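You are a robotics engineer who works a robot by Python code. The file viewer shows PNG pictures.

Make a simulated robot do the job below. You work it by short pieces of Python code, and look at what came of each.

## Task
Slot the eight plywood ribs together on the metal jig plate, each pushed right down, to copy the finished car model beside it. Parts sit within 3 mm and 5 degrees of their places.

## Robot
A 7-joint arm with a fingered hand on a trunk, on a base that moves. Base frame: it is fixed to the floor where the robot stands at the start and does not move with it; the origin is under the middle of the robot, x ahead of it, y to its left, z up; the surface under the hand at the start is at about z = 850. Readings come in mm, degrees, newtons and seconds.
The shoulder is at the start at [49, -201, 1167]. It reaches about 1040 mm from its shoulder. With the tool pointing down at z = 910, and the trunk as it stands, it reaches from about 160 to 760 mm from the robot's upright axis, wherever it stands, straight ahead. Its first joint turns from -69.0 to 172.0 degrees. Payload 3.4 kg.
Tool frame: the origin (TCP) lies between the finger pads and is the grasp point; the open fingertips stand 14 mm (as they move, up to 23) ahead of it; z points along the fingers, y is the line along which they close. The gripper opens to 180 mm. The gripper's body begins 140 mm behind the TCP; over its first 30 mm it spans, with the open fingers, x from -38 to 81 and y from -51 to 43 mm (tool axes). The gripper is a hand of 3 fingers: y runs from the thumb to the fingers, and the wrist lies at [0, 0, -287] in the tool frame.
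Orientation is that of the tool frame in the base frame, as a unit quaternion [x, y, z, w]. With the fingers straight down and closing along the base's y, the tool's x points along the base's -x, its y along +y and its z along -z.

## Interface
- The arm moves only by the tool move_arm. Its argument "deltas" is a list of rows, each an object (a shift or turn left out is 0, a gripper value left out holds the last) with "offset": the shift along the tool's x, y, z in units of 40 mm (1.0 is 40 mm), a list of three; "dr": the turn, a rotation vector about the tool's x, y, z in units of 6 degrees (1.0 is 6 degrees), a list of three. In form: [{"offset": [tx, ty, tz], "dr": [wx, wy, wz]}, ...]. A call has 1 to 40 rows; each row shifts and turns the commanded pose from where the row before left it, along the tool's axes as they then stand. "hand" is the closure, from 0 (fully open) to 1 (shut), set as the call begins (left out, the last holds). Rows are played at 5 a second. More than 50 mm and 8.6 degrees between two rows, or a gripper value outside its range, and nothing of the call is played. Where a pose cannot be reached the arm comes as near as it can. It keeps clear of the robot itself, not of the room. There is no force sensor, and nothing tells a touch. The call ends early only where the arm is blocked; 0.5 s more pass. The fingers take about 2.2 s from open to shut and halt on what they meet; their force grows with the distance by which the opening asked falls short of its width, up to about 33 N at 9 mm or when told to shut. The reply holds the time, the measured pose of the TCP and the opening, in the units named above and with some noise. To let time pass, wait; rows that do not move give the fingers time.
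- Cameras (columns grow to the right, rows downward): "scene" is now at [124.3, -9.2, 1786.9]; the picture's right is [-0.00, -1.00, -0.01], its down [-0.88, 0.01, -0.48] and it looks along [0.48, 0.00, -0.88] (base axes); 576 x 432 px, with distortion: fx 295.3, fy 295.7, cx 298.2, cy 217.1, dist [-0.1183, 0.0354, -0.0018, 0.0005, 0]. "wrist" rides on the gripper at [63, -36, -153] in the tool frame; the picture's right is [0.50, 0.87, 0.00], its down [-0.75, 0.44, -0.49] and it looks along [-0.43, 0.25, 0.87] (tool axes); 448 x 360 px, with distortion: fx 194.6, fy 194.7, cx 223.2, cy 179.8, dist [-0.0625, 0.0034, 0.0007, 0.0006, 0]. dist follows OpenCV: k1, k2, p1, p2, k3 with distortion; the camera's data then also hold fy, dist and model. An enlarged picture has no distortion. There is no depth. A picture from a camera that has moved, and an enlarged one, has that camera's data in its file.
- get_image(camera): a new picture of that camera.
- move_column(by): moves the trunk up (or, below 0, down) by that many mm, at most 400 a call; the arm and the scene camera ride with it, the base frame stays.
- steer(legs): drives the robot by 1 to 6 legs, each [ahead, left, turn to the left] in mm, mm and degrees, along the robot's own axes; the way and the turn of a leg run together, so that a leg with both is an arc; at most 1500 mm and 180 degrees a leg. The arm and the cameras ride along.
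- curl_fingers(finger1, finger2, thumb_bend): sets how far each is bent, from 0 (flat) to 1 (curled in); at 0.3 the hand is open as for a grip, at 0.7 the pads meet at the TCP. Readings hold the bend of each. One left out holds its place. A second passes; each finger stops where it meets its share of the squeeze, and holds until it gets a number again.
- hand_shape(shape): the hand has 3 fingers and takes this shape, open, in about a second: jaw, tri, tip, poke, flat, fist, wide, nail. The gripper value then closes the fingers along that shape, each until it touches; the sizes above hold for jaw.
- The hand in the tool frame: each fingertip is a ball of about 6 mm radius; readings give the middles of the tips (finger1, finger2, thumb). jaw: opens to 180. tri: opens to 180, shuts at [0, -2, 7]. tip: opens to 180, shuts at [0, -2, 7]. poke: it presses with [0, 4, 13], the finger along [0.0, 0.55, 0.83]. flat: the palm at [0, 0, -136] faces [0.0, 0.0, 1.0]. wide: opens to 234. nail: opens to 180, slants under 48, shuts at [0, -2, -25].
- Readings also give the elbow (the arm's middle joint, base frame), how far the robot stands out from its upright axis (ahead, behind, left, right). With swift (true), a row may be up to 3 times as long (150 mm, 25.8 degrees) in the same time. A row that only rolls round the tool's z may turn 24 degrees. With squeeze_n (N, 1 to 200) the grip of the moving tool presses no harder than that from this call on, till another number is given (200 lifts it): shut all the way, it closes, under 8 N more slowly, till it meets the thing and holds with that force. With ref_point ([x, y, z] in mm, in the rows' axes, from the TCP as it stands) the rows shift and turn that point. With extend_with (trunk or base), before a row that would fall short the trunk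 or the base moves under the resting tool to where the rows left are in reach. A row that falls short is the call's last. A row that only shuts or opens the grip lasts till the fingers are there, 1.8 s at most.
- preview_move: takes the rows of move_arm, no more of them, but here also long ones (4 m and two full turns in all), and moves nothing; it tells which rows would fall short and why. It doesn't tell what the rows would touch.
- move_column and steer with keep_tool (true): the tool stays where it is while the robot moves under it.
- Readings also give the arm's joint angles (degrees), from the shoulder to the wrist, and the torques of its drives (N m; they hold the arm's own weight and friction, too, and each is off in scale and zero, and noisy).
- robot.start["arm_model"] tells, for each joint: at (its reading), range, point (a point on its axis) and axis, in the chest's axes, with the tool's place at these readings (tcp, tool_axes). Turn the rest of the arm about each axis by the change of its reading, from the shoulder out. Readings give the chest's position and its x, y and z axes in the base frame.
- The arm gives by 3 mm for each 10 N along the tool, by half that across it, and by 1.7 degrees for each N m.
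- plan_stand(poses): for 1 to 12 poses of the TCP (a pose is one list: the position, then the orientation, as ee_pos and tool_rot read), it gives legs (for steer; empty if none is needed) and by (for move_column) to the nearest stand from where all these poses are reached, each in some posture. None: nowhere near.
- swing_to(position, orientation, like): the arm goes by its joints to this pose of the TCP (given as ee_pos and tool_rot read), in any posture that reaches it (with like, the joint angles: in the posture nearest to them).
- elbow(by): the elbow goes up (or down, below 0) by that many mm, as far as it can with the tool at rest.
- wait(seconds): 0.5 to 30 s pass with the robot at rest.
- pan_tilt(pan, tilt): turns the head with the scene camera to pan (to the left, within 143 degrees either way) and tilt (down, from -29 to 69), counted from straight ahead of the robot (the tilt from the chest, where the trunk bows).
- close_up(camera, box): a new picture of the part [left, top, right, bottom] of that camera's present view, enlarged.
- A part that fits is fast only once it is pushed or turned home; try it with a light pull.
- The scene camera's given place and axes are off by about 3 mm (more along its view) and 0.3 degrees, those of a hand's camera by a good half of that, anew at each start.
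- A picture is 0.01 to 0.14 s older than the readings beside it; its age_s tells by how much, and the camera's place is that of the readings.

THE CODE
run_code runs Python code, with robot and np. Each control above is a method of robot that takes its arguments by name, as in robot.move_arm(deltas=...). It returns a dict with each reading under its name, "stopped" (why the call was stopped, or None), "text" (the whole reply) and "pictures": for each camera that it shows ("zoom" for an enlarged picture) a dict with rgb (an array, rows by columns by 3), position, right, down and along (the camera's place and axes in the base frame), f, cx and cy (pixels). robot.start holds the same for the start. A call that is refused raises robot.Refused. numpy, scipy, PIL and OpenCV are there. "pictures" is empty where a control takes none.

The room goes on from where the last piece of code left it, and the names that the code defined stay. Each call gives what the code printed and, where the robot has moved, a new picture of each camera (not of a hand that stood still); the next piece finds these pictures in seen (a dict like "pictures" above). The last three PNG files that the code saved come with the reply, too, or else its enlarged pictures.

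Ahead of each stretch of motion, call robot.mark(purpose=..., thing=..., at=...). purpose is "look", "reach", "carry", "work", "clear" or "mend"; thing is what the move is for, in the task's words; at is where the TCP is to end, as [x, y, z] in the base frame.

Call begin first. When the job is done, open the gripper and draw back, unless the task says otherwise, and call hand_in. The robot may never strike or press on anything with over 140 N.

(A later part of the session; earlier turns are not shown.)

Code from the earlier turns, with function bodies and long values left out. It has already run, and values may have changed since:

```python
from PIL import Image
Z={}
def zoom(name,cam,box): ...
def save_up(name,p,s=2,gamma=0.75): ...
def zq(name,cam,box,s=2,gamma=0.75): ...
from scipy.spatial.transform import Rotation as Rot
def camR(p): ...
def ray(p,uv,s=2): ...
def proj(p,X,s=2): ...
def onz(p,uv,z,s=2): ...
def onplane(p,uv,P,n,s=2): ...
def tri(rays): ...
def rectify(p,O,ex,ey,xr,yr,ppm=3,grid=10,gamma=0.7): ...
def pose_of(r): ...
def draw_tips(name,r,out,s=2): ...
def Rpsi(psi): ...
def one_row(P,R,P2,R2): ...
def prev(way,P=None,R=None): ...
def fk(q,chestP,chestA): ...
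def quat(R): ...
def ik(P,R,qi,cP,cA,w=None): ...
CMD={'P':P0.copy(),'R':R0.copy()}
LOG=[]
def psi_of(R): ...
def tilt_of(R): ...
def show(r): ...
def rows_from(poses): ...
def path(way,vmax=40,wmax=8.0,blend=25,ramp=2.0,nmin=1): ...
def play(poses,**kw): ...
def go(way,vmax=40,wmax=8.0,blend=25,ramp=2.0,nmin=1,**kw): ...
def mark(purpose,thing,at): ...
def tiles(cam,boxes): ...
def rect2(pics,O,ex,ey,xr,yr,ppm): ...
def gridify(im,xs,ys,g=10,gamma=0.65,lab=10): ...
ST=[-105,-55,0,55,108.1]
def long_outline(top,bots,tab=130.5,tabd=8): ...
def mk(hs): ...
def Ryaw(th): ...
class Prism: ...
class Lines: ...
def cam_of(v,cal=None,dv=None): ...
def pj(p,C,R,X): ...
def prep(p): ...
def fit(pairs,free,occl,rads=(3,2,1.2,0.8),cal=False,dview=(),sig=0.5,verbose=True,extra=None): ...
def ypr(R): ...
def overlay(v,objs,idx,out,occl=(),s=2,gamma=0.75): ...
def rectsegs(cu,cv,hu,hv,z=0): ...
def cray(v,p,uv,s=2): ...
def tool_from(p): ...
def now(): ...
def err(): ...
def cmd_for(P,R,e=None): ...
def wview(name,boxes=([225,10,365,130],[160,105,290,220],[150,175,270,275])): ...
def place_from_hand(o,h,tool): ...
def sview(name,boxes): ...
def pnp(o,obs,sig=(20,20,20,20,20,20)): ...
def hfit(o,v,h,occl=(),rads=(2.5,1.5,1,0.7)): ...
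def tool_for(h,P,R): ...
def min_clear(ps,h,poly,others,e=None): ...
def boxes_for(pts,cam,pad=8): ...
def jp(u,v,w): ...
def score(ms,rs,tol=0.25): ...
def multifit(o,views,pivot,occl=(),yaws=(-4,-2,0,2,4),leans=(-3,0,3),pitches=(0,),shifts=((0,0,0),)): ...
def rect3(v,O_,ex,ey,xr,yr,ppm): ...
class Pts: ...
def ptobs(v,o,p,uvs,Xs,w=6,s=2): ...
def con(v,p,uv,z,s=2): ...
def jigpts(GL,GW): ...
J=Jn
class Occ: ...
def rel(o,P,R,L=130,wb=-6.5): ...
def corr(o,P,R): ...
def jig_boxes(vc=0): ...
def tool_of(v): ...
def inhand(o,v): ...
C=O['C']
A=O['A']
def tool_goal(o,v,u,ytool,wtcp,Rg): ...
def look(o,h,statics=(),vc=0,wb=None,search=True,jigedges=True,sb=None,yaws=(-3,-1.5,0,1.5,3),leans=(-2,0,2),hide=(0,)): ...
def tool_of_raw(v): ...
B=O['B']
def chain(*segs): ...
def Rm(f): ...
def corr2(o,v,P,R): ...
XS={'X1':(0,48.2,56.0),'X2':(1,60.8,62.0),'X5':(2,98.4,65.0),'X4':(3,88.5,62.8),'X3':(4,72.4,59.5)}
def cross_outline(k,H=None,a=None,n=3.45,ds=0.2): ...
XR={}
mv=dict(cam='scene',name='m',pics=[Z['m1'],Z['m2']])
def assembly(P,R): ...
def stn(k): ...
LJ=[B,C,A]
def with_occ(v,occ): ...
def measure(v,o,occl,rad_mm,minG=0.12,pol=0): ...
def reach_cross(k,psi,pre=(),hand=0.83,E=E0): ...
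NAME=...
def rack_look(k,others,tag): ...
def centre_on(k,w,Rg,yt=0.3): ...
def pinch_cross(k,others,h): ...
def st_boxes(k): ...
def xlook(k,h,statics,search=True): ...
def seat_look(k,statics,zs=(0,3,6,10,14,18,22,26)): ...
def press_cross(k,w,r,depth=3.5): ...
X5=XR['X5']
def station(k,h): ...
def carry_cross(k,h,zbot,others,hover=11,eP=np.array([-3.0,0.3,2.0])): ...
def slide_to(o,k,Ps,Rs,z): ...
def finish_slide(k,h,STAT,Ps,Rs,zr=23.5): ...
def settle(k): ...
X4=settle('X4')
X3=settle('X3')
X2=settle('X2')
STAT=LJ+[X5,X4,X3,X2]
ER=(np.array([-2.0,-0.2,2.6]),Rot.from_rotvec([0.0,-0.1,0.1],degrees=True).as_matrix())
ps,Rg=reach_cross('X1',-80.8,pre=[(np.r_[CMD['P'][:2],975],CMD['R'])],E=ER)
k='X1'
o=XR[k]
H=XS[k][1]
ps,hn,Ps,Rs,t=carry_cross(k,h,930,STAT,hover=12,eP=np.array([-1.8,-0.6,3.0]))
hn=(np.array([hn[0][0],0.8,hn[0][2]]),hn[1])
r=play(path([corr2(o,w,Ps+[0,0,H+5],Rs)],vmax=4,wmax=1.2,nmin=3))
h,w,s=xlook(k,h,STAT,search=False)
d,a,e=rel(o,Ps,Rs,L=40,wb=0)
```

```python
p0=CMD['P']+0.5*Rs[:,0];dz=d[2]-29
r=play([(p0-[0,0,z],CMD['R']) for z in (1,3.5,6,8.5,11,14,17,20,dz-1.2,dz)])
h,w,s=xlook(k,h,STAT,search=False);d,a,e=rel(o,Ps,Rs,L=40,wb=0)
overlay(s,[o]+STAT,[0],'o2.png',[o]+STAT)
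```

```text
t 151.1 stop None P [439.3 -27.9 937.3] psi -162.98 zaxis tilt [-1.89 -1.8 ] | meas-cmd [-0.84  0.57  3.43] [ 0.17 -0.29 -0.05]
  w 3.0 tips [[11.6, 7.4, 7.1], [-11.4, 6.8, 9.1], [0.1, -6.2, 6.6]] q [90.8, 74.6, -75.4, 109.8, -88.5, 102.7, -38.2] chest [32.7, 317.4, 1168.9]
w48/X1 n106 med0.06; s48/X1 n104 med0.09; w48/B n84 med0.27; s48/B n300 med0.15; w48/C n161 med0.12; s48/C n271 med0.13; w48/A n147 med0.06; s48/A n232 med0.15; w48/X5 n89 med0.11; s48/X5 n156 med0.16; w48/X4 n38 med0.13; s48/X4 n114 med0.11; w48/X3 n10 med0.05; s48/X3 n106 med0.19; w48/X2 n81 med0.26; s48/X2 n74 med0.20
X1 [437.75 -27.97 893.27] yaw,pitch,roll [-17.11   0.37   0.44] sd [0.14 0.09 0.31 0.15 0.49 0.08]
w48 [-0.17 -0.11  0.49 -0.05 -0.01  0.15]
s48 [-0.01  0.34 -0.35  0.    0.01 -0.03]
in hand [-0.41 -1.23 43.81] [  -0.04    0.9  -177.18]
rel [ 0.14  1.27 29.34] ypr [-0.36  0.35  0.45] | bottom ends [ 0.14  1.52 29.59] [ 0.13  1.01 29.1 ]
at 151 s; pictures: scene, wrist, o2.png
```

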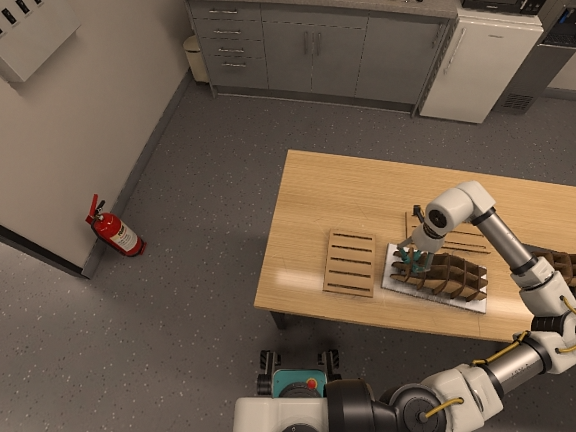

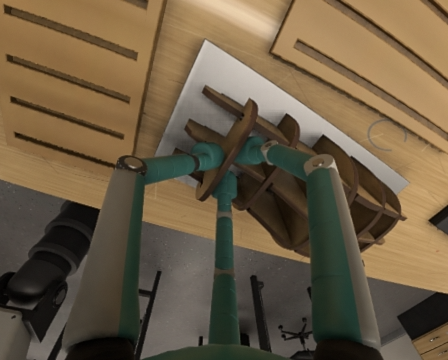

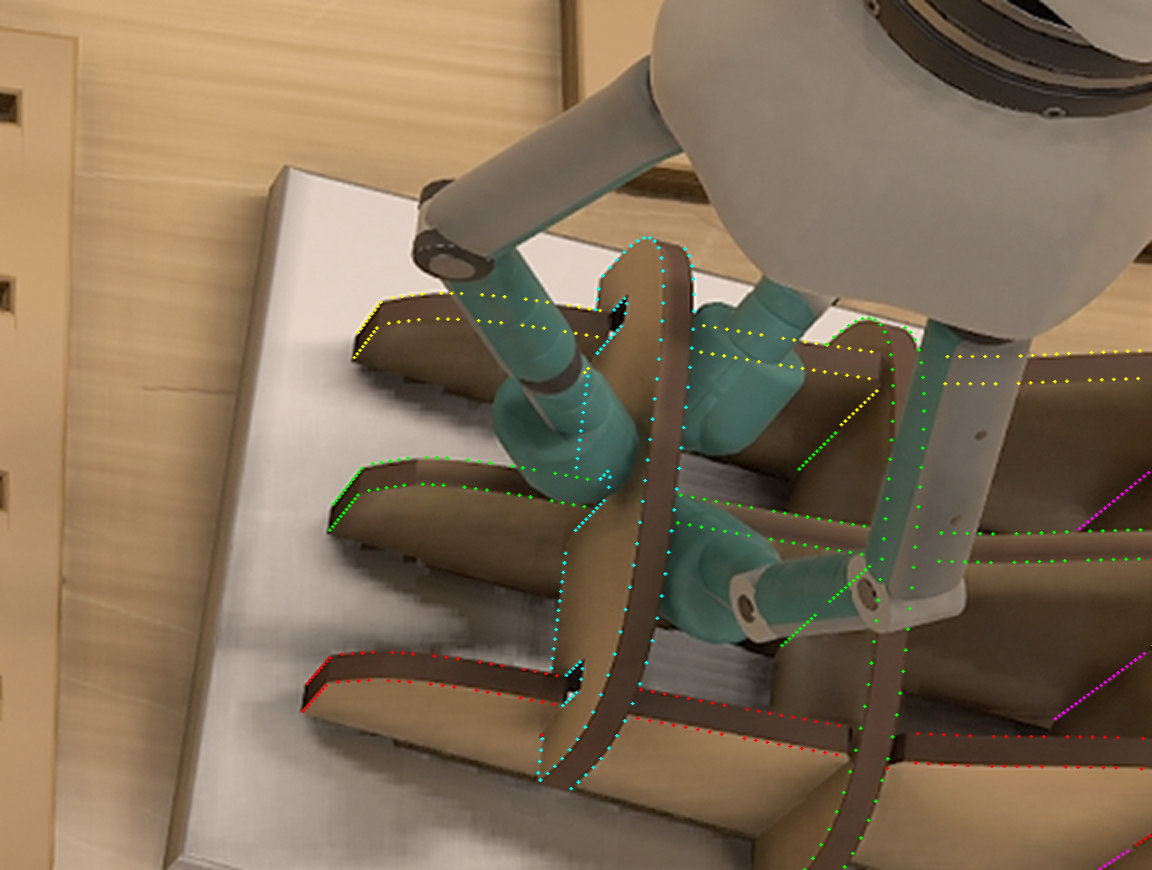

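```python
p0=CMD['P'];dl=-1.3*Rs[:,1];dz=d[2]-20
r=play([(p0+dl-[0,0,1],CMD['R']),(p0+dl-[0,0,3],CMD['R']),(p0+dl-[0,0,5.5],CMD['R']),(p0+dl-[0,0,dz-1.5],CMD['R']),(p0+dl-[0,0,dz],CMD['R'])])
h,w,s=xlook(k,h,STAT,search=False);d,a,e=rel(o,Ps,Rs,L=40,wb=0)
overlay(s,[o]+STAT,[0],'o2.png',[o]+STAT)
```

```text
t 152.4 stop None P [438.4 -30.1 926.5] psi -162.98 zaxis tilt [-1.89 -1.8 ] | meas-cmd [-1.37 -0.39  1.98] [ 0.17 -0.29 -0.05]
  w 3.0 tips [[11.6, 7.4, 7.1], [-11.4, 6.8, 9.1], [0.1, -6.2, 6.6]] q [89.8, 75.0, -75.7, 110.0, -89.1, 101.5, -38.4] chest [32.7, 317.4, 1168.9]
w49/X1 n93 med0.05; s49/X1 n87 med0.07; w49/B n87 med0.27; s49/B n305 med0.15; w49/C n125 med0.13; s49/C n276 med0.11; w49/A n143 med0.05; s49/A n236 med0.15; w49/X5 n81 med0.13; s49/X5 n155 med0.19; w49/X4 n24 med0.12; s49/X4 n114 med0.09; w49/X3 n3 med0.22; s49/X3 n106 med0.16; w49/X2 n84 med0.20; s49/X2 n59 med0.16
X1 [437.39 -29.12 882.93] yaw,pitch,roll [-16.8   -0.09   0.74] sd [0.15 0.09 0.33 0.16 0.56 0.09]
w49 [ 0.18  0.48  0.17 -0.06 -0.05  0.03]
s49 [-0.07  0.24 -0.33 -0.02  0.   -0.04]
in hand [-0.07 -1.56 43.67] [  -0.32    1.35 -176.78]
rel [ 0.13  0.07 19.01] ypr [-0.06 -0.1   0.75] | bottom ends [ 0.13  0.11 18.94] [ 0.13  0.02 19.08]
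at 152 s; pictures: scene, wrist, o2.png
```

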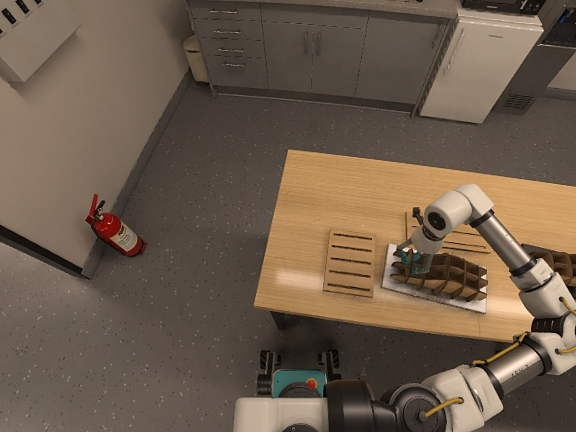

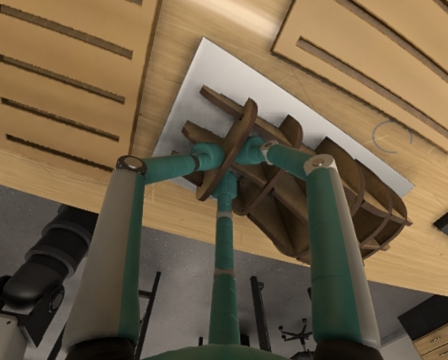

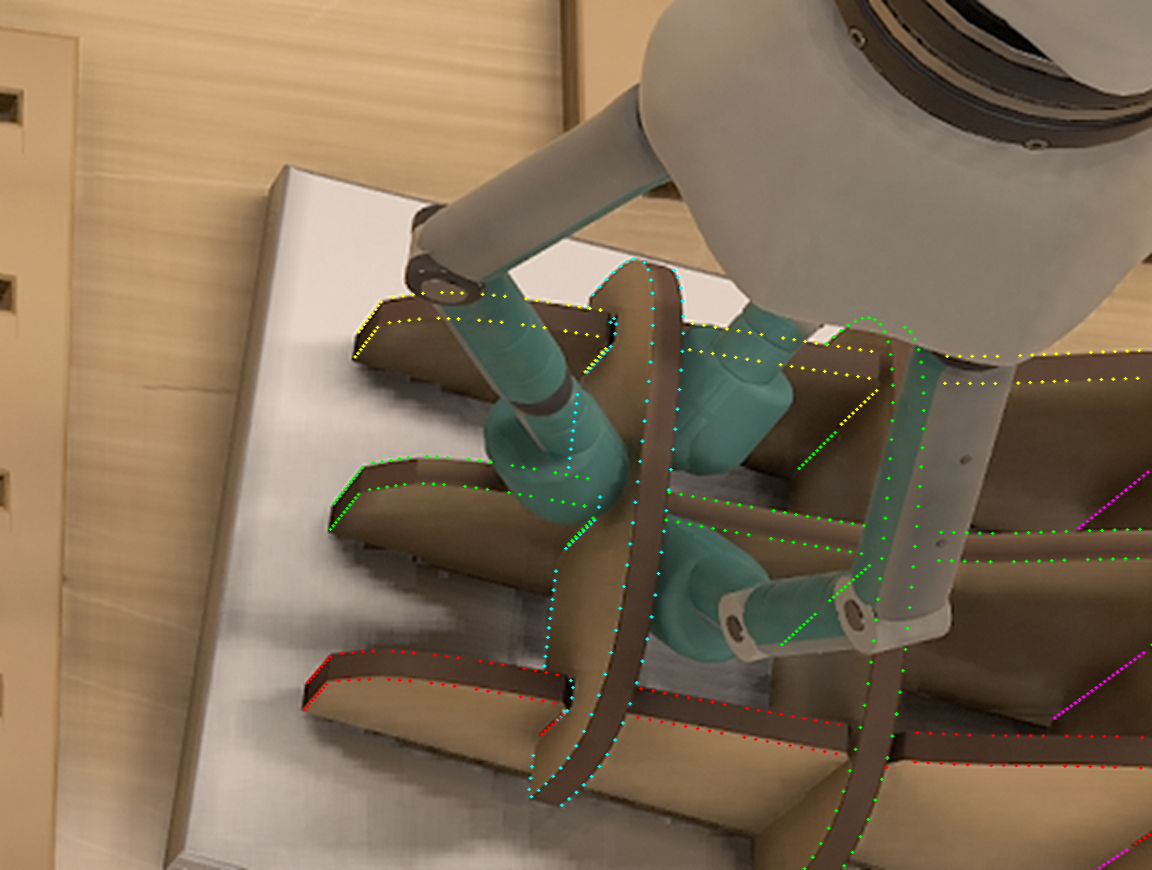

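```python
mark('clear','cross rib '+NAME[k],CMD['P']+[0,0,5])
r=play([(CMD['P']+[0,0,z],CMD['R']) for z in (0,0,0,2.5,5.5)],hand=0.83)
w,s=seat_look(k,STAT)
overlay(s,[o]+STAT,[0],'o2.png',[o]+STAT)
```

```text
t 153.8 stop None P [439.  -30.1 932.6] psi -162.98 zaxis tilt [-1.91 -1.91] | meas-cmd [-0.77 -0.39  2.58] [ 0.05 -0.28 -0.05]
  w 29.1 tips [[18.5, 11.0, 7.0], [-18.5, 11.1, 7.3], [-0.1, -22.3, 6.6]] q [93.4, 75.2, -78.7, 109.9, -88.2, 101.6, -38.4] chest [33.1, 317.3, 1168.9]
[(166, np.float64(-0.0)), (160, np.float64(-0.2)), (159, np.float64(-0.1)), (87, np.float64(8.1)), (77, np.float64(25.0)), (68, np.float64(23.3)), (68, np.float64(13.4)), (65, np.float64(20.6))]
rel [ 0.21  0.04 -0.01] ypr [-0.03  0.19 -0.04] | bottom ends [0.21 0.06 0.12] [ 0.21  0.02 -0.14]
at 154 s; pictures: scene, wrist, o2.png
```

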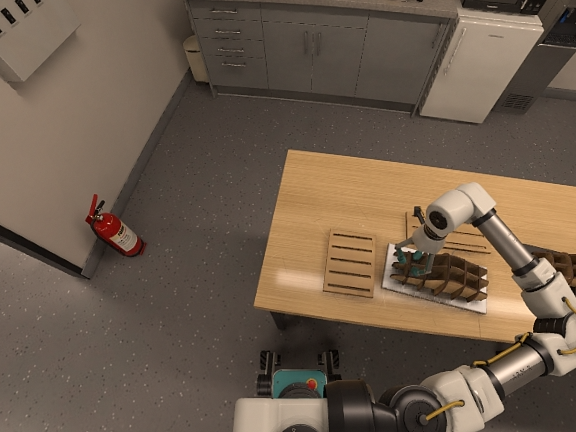

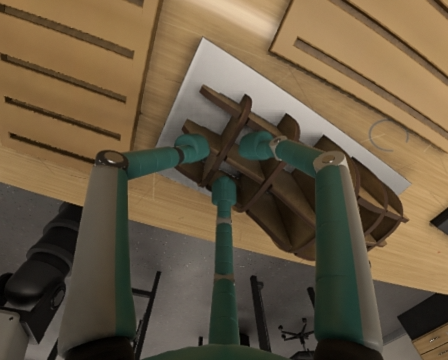

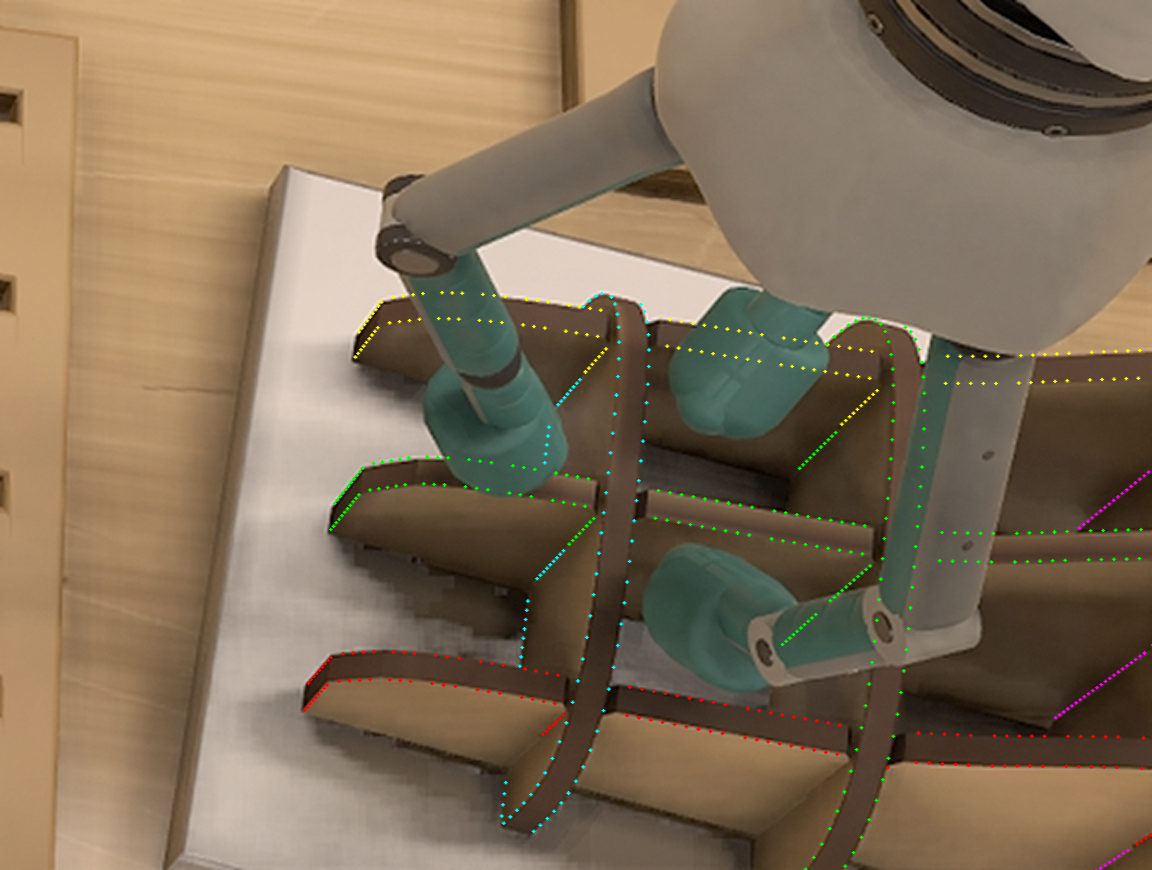

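```python
r=press_cross(k,w,r,depth=1.0)
w,s=seat_look(k,STAT,zs=(0,2))
X1=settle('X1');ALL=LJ+[X5,X4,X3,X2,X1]
end=np.array([500.,-40,1085])
mark('clear','finished car model on the jig',end)
ps=path([(CMD['P']+[0,0,75],CMD['R']),(end,Rpsi(-163))],vmax=26,blend=20,ramp=2.5)
t=robot.preview_move(deltas=rows_from(ps))['text'].split('\n')[0];print(t);assert t.startswith('every')
r=play(ps[:4])
r=play(ps[4:],hand=0.0)
```

```text
lateral [ -0.89 -11.73  -0.48] gap 7.812222587421616 cmd dz -8.835714927197227 thumb at u,v [-138.42    0.61]
t 155.6 stop None P [442.1 -18.2 928. ] psi -162.86 zaxis tilt [-1.57 -1.96] | meas-cmd [-0.29  0.03  6.81] [ 0.   -0.62 -0.16]
  w 30.9 tips [[18.1, 10.6, 7.0], [-18.9, 11.1, 7.0], [-0.1, -22.3, 6.6]] q [92.7, 73.7, -78.8, 110.3, -88.7, 100.9, -36.7] chest [32.6, 317.7, 1169.0]
torques [10.13, 2.41, 9.94, 1.49, 1.04, 0.04, -0.17]
[(130, np.float64(0.2)), (130, np.float64(0.1))]
rel [0.24 0.04 0.16] ypr [ 0.05  0.15 -0.33] | bottom ends [0.24 0.01 0.26] [0.24 0.08 0.06]
every row is in reach
t 157.0 stop None P [442.6 -18.8 991. ] psi -162.86 zaxis tilt [-1.89 -1.8 ] | meas-cmd [-0.82 -0.18  2.88] [ 0.13 -0.26 -0.17]
  w 29.9 tips [[19.3, 10.7, 8.0], [-18.9, 11.1, 7.0], [-0.1, -22.3, 6.6]] q [97.4, 71.7, -74.6, 107.8, -84.7, 108.9, -36.4] chest [33.3, 317.4, 1168.9]
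t 158.7 stop None P [ 496.2  -40.2 1088.5] psi -162.98 zaxis tilt [-0.02 -0.11] | meas-cmd [-3.8 -0.2  3.5] [-0.11  0.02 -0.02]
  w 178.9 tips [[83.5, 47.8, 6.9], [-82.6, 48.4, 8.1], [-0.4, -95.9, 6.7]] q [108.2, 65.0, -75.4, 91.5, -83.8, 116.0, -44.7] chest [31.0, 318.2, 1171.7]
at 159 s; pictures: scene, wrist, 640_zoom.png, 641_zoom.png, 642_zoom.png
```

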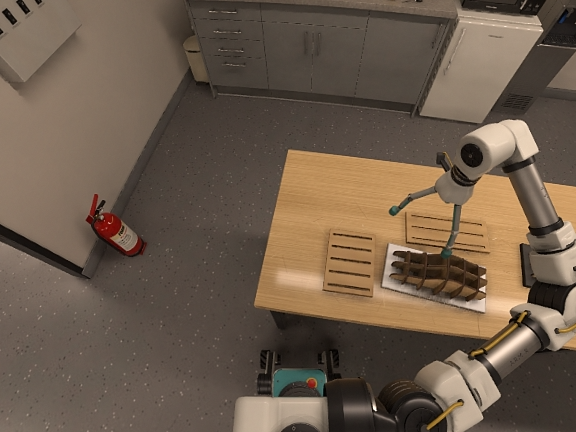

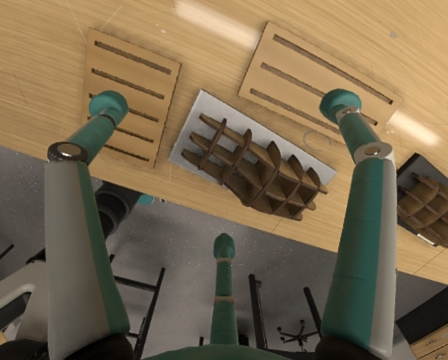

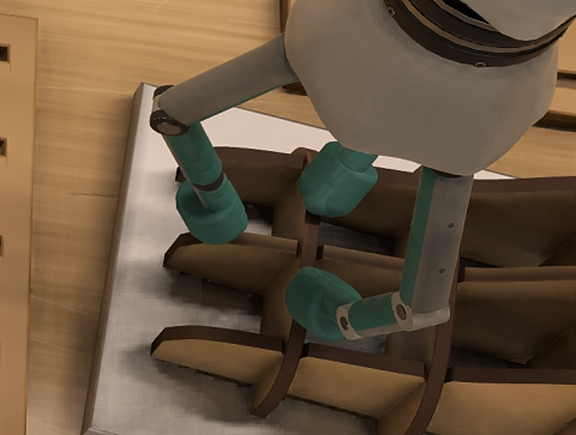

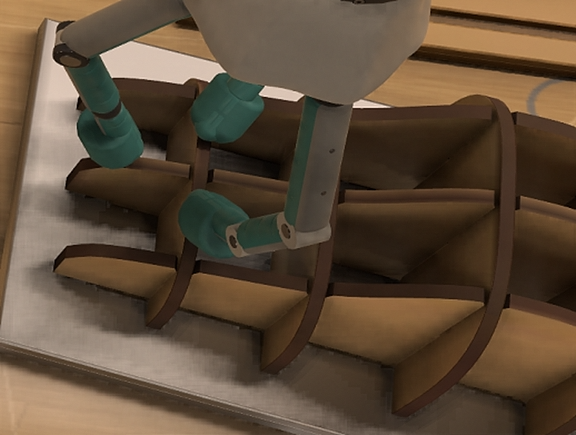

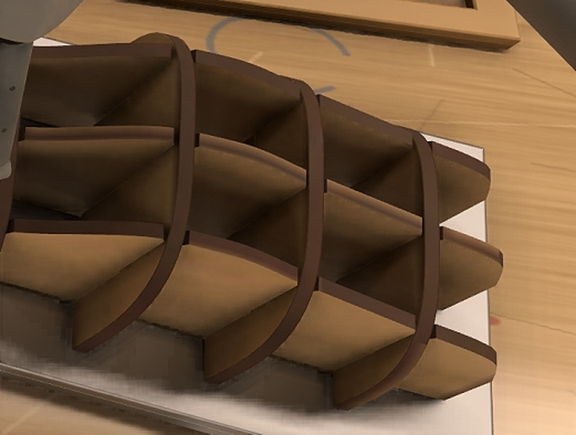

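```python
sF=sview('sF',jig_boxes(0));sF['sig']=[.5,.5,.5,.05,.05,.05]
wF=wview('wF',([165,85,270,200],[235,130,335,225]));wF['sig']=[.8,.8,.8,.1,.1,.1]
goal={B:(J.P-40*J.R[:,1],J.R),C:(J.P,J.R),A:(J.P+40*J.R[:,1],J.R)}
for k_ in XS:
    o=XR[k_];goal[o]=(J.P+ST[XS[k_][0]]*J.R[:,0],min([J.R@Ryaw(90),J.R@Ryaw(-90)],key=lambda R:np.abs(R-o.R).sum()))
fit([(v,b) for v in (sF,wF) for b in ALL],{},ALL,rads=(2,1.2,0.8),dview=[sF,wF],verbose=False)
fit([(v,b) for v in (sF,wF) for b in ALL],{b:[2,2,2,2,2,2] for b in ALL},ALL,rads=(2,1.2,0.8),verbose=False)
for b,(P,R) in goal.items(): print(b.name,'offset mm',J.R.T@(b.P-P),'angle',round(np.degrees(Rot.from_matrix(R.T@b.R).magnitude()),2))
p=robot.close_up(camera='scene',box=[378,235,496,320])['pictures']['zoom'];save_up('final',p)
p=robot.close_up(camera='wrist',box=[160,80,345,228])['pictures']['zoom'];save_up('finalw',p)
```

```text
B offset mm [-0.15  0.04 -0.04] angle 0.14
C offset mm [0.03 0.11 0.05] angle 0.11
A offset mm [-0.14  0.07 -0.08] angle 0.18
X1 offset mm [-0.29  0.21 -0.35] angle 0.39
X2 offset mm [ 0.11  0.27 -0.78] angle 0.37
X5 offset mm [0.57 0.07 0.02] angle 0.45
X4 offset mm [ 0.24  0.04 -0.39] angle 0.25
X3 offset mm [-0.46 -0.34 -0.11] angle 0.75
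at 159 s; pictures: final.png, finalw.png
```

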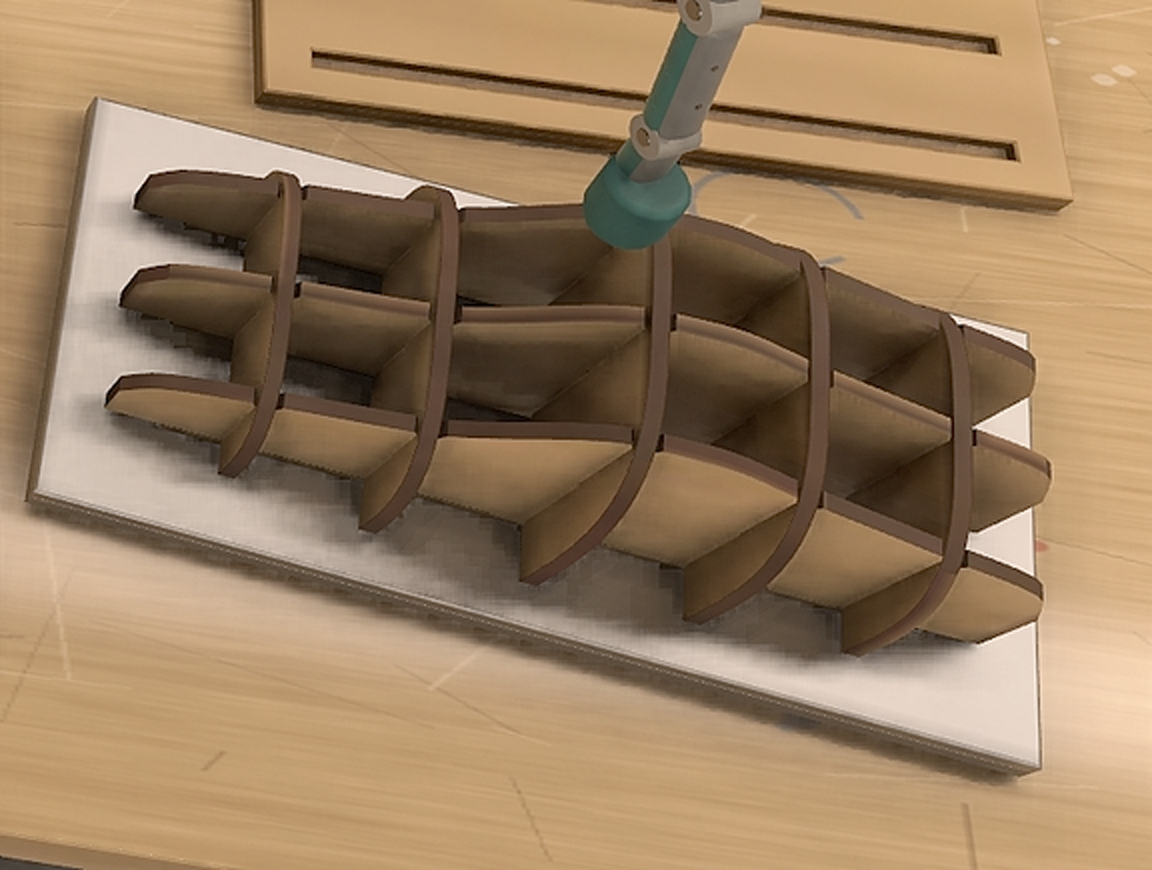

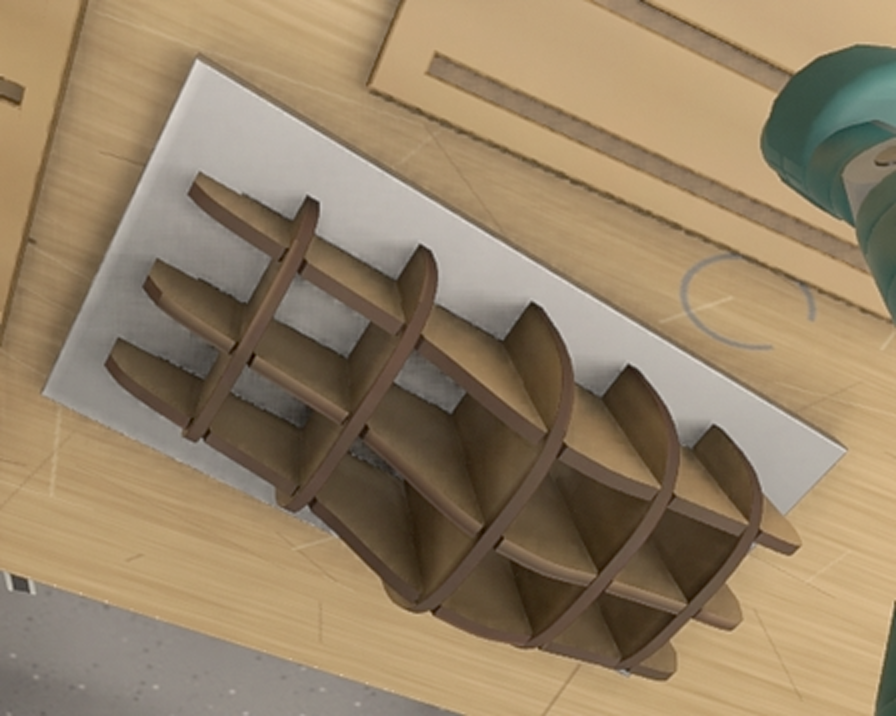

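```python
mv.pop('R0',None)
ca=con(mv,Z['m1'],(131,652),860);cb=con(mv,Z['m2'],(946,830),860);cc=con(mv,Z['m2'],(873,268),860)
MA=assembly((ca+cc)/2,Ryaw(np.degrees(np.arctan2(*(cb-ca)[1::-1]))))
wM=wview('wM',([385,145,448,250],));overlay(wM,MA,[0],'o1.png',MA)
```

```text
at 159 s; pictures: o1.png
```

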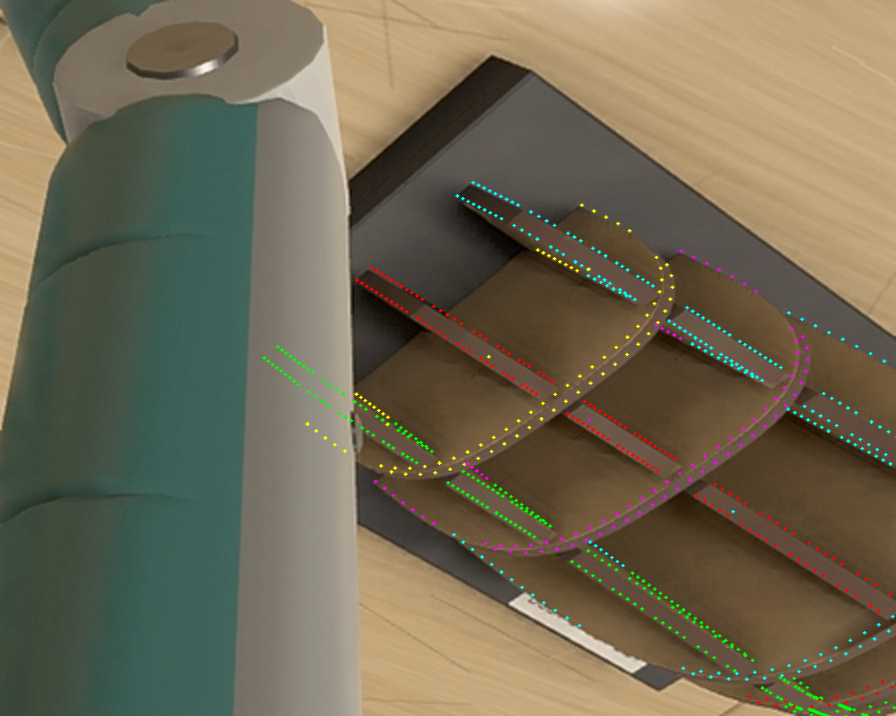

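Request:
hand_in()

```text
Handed in.
```

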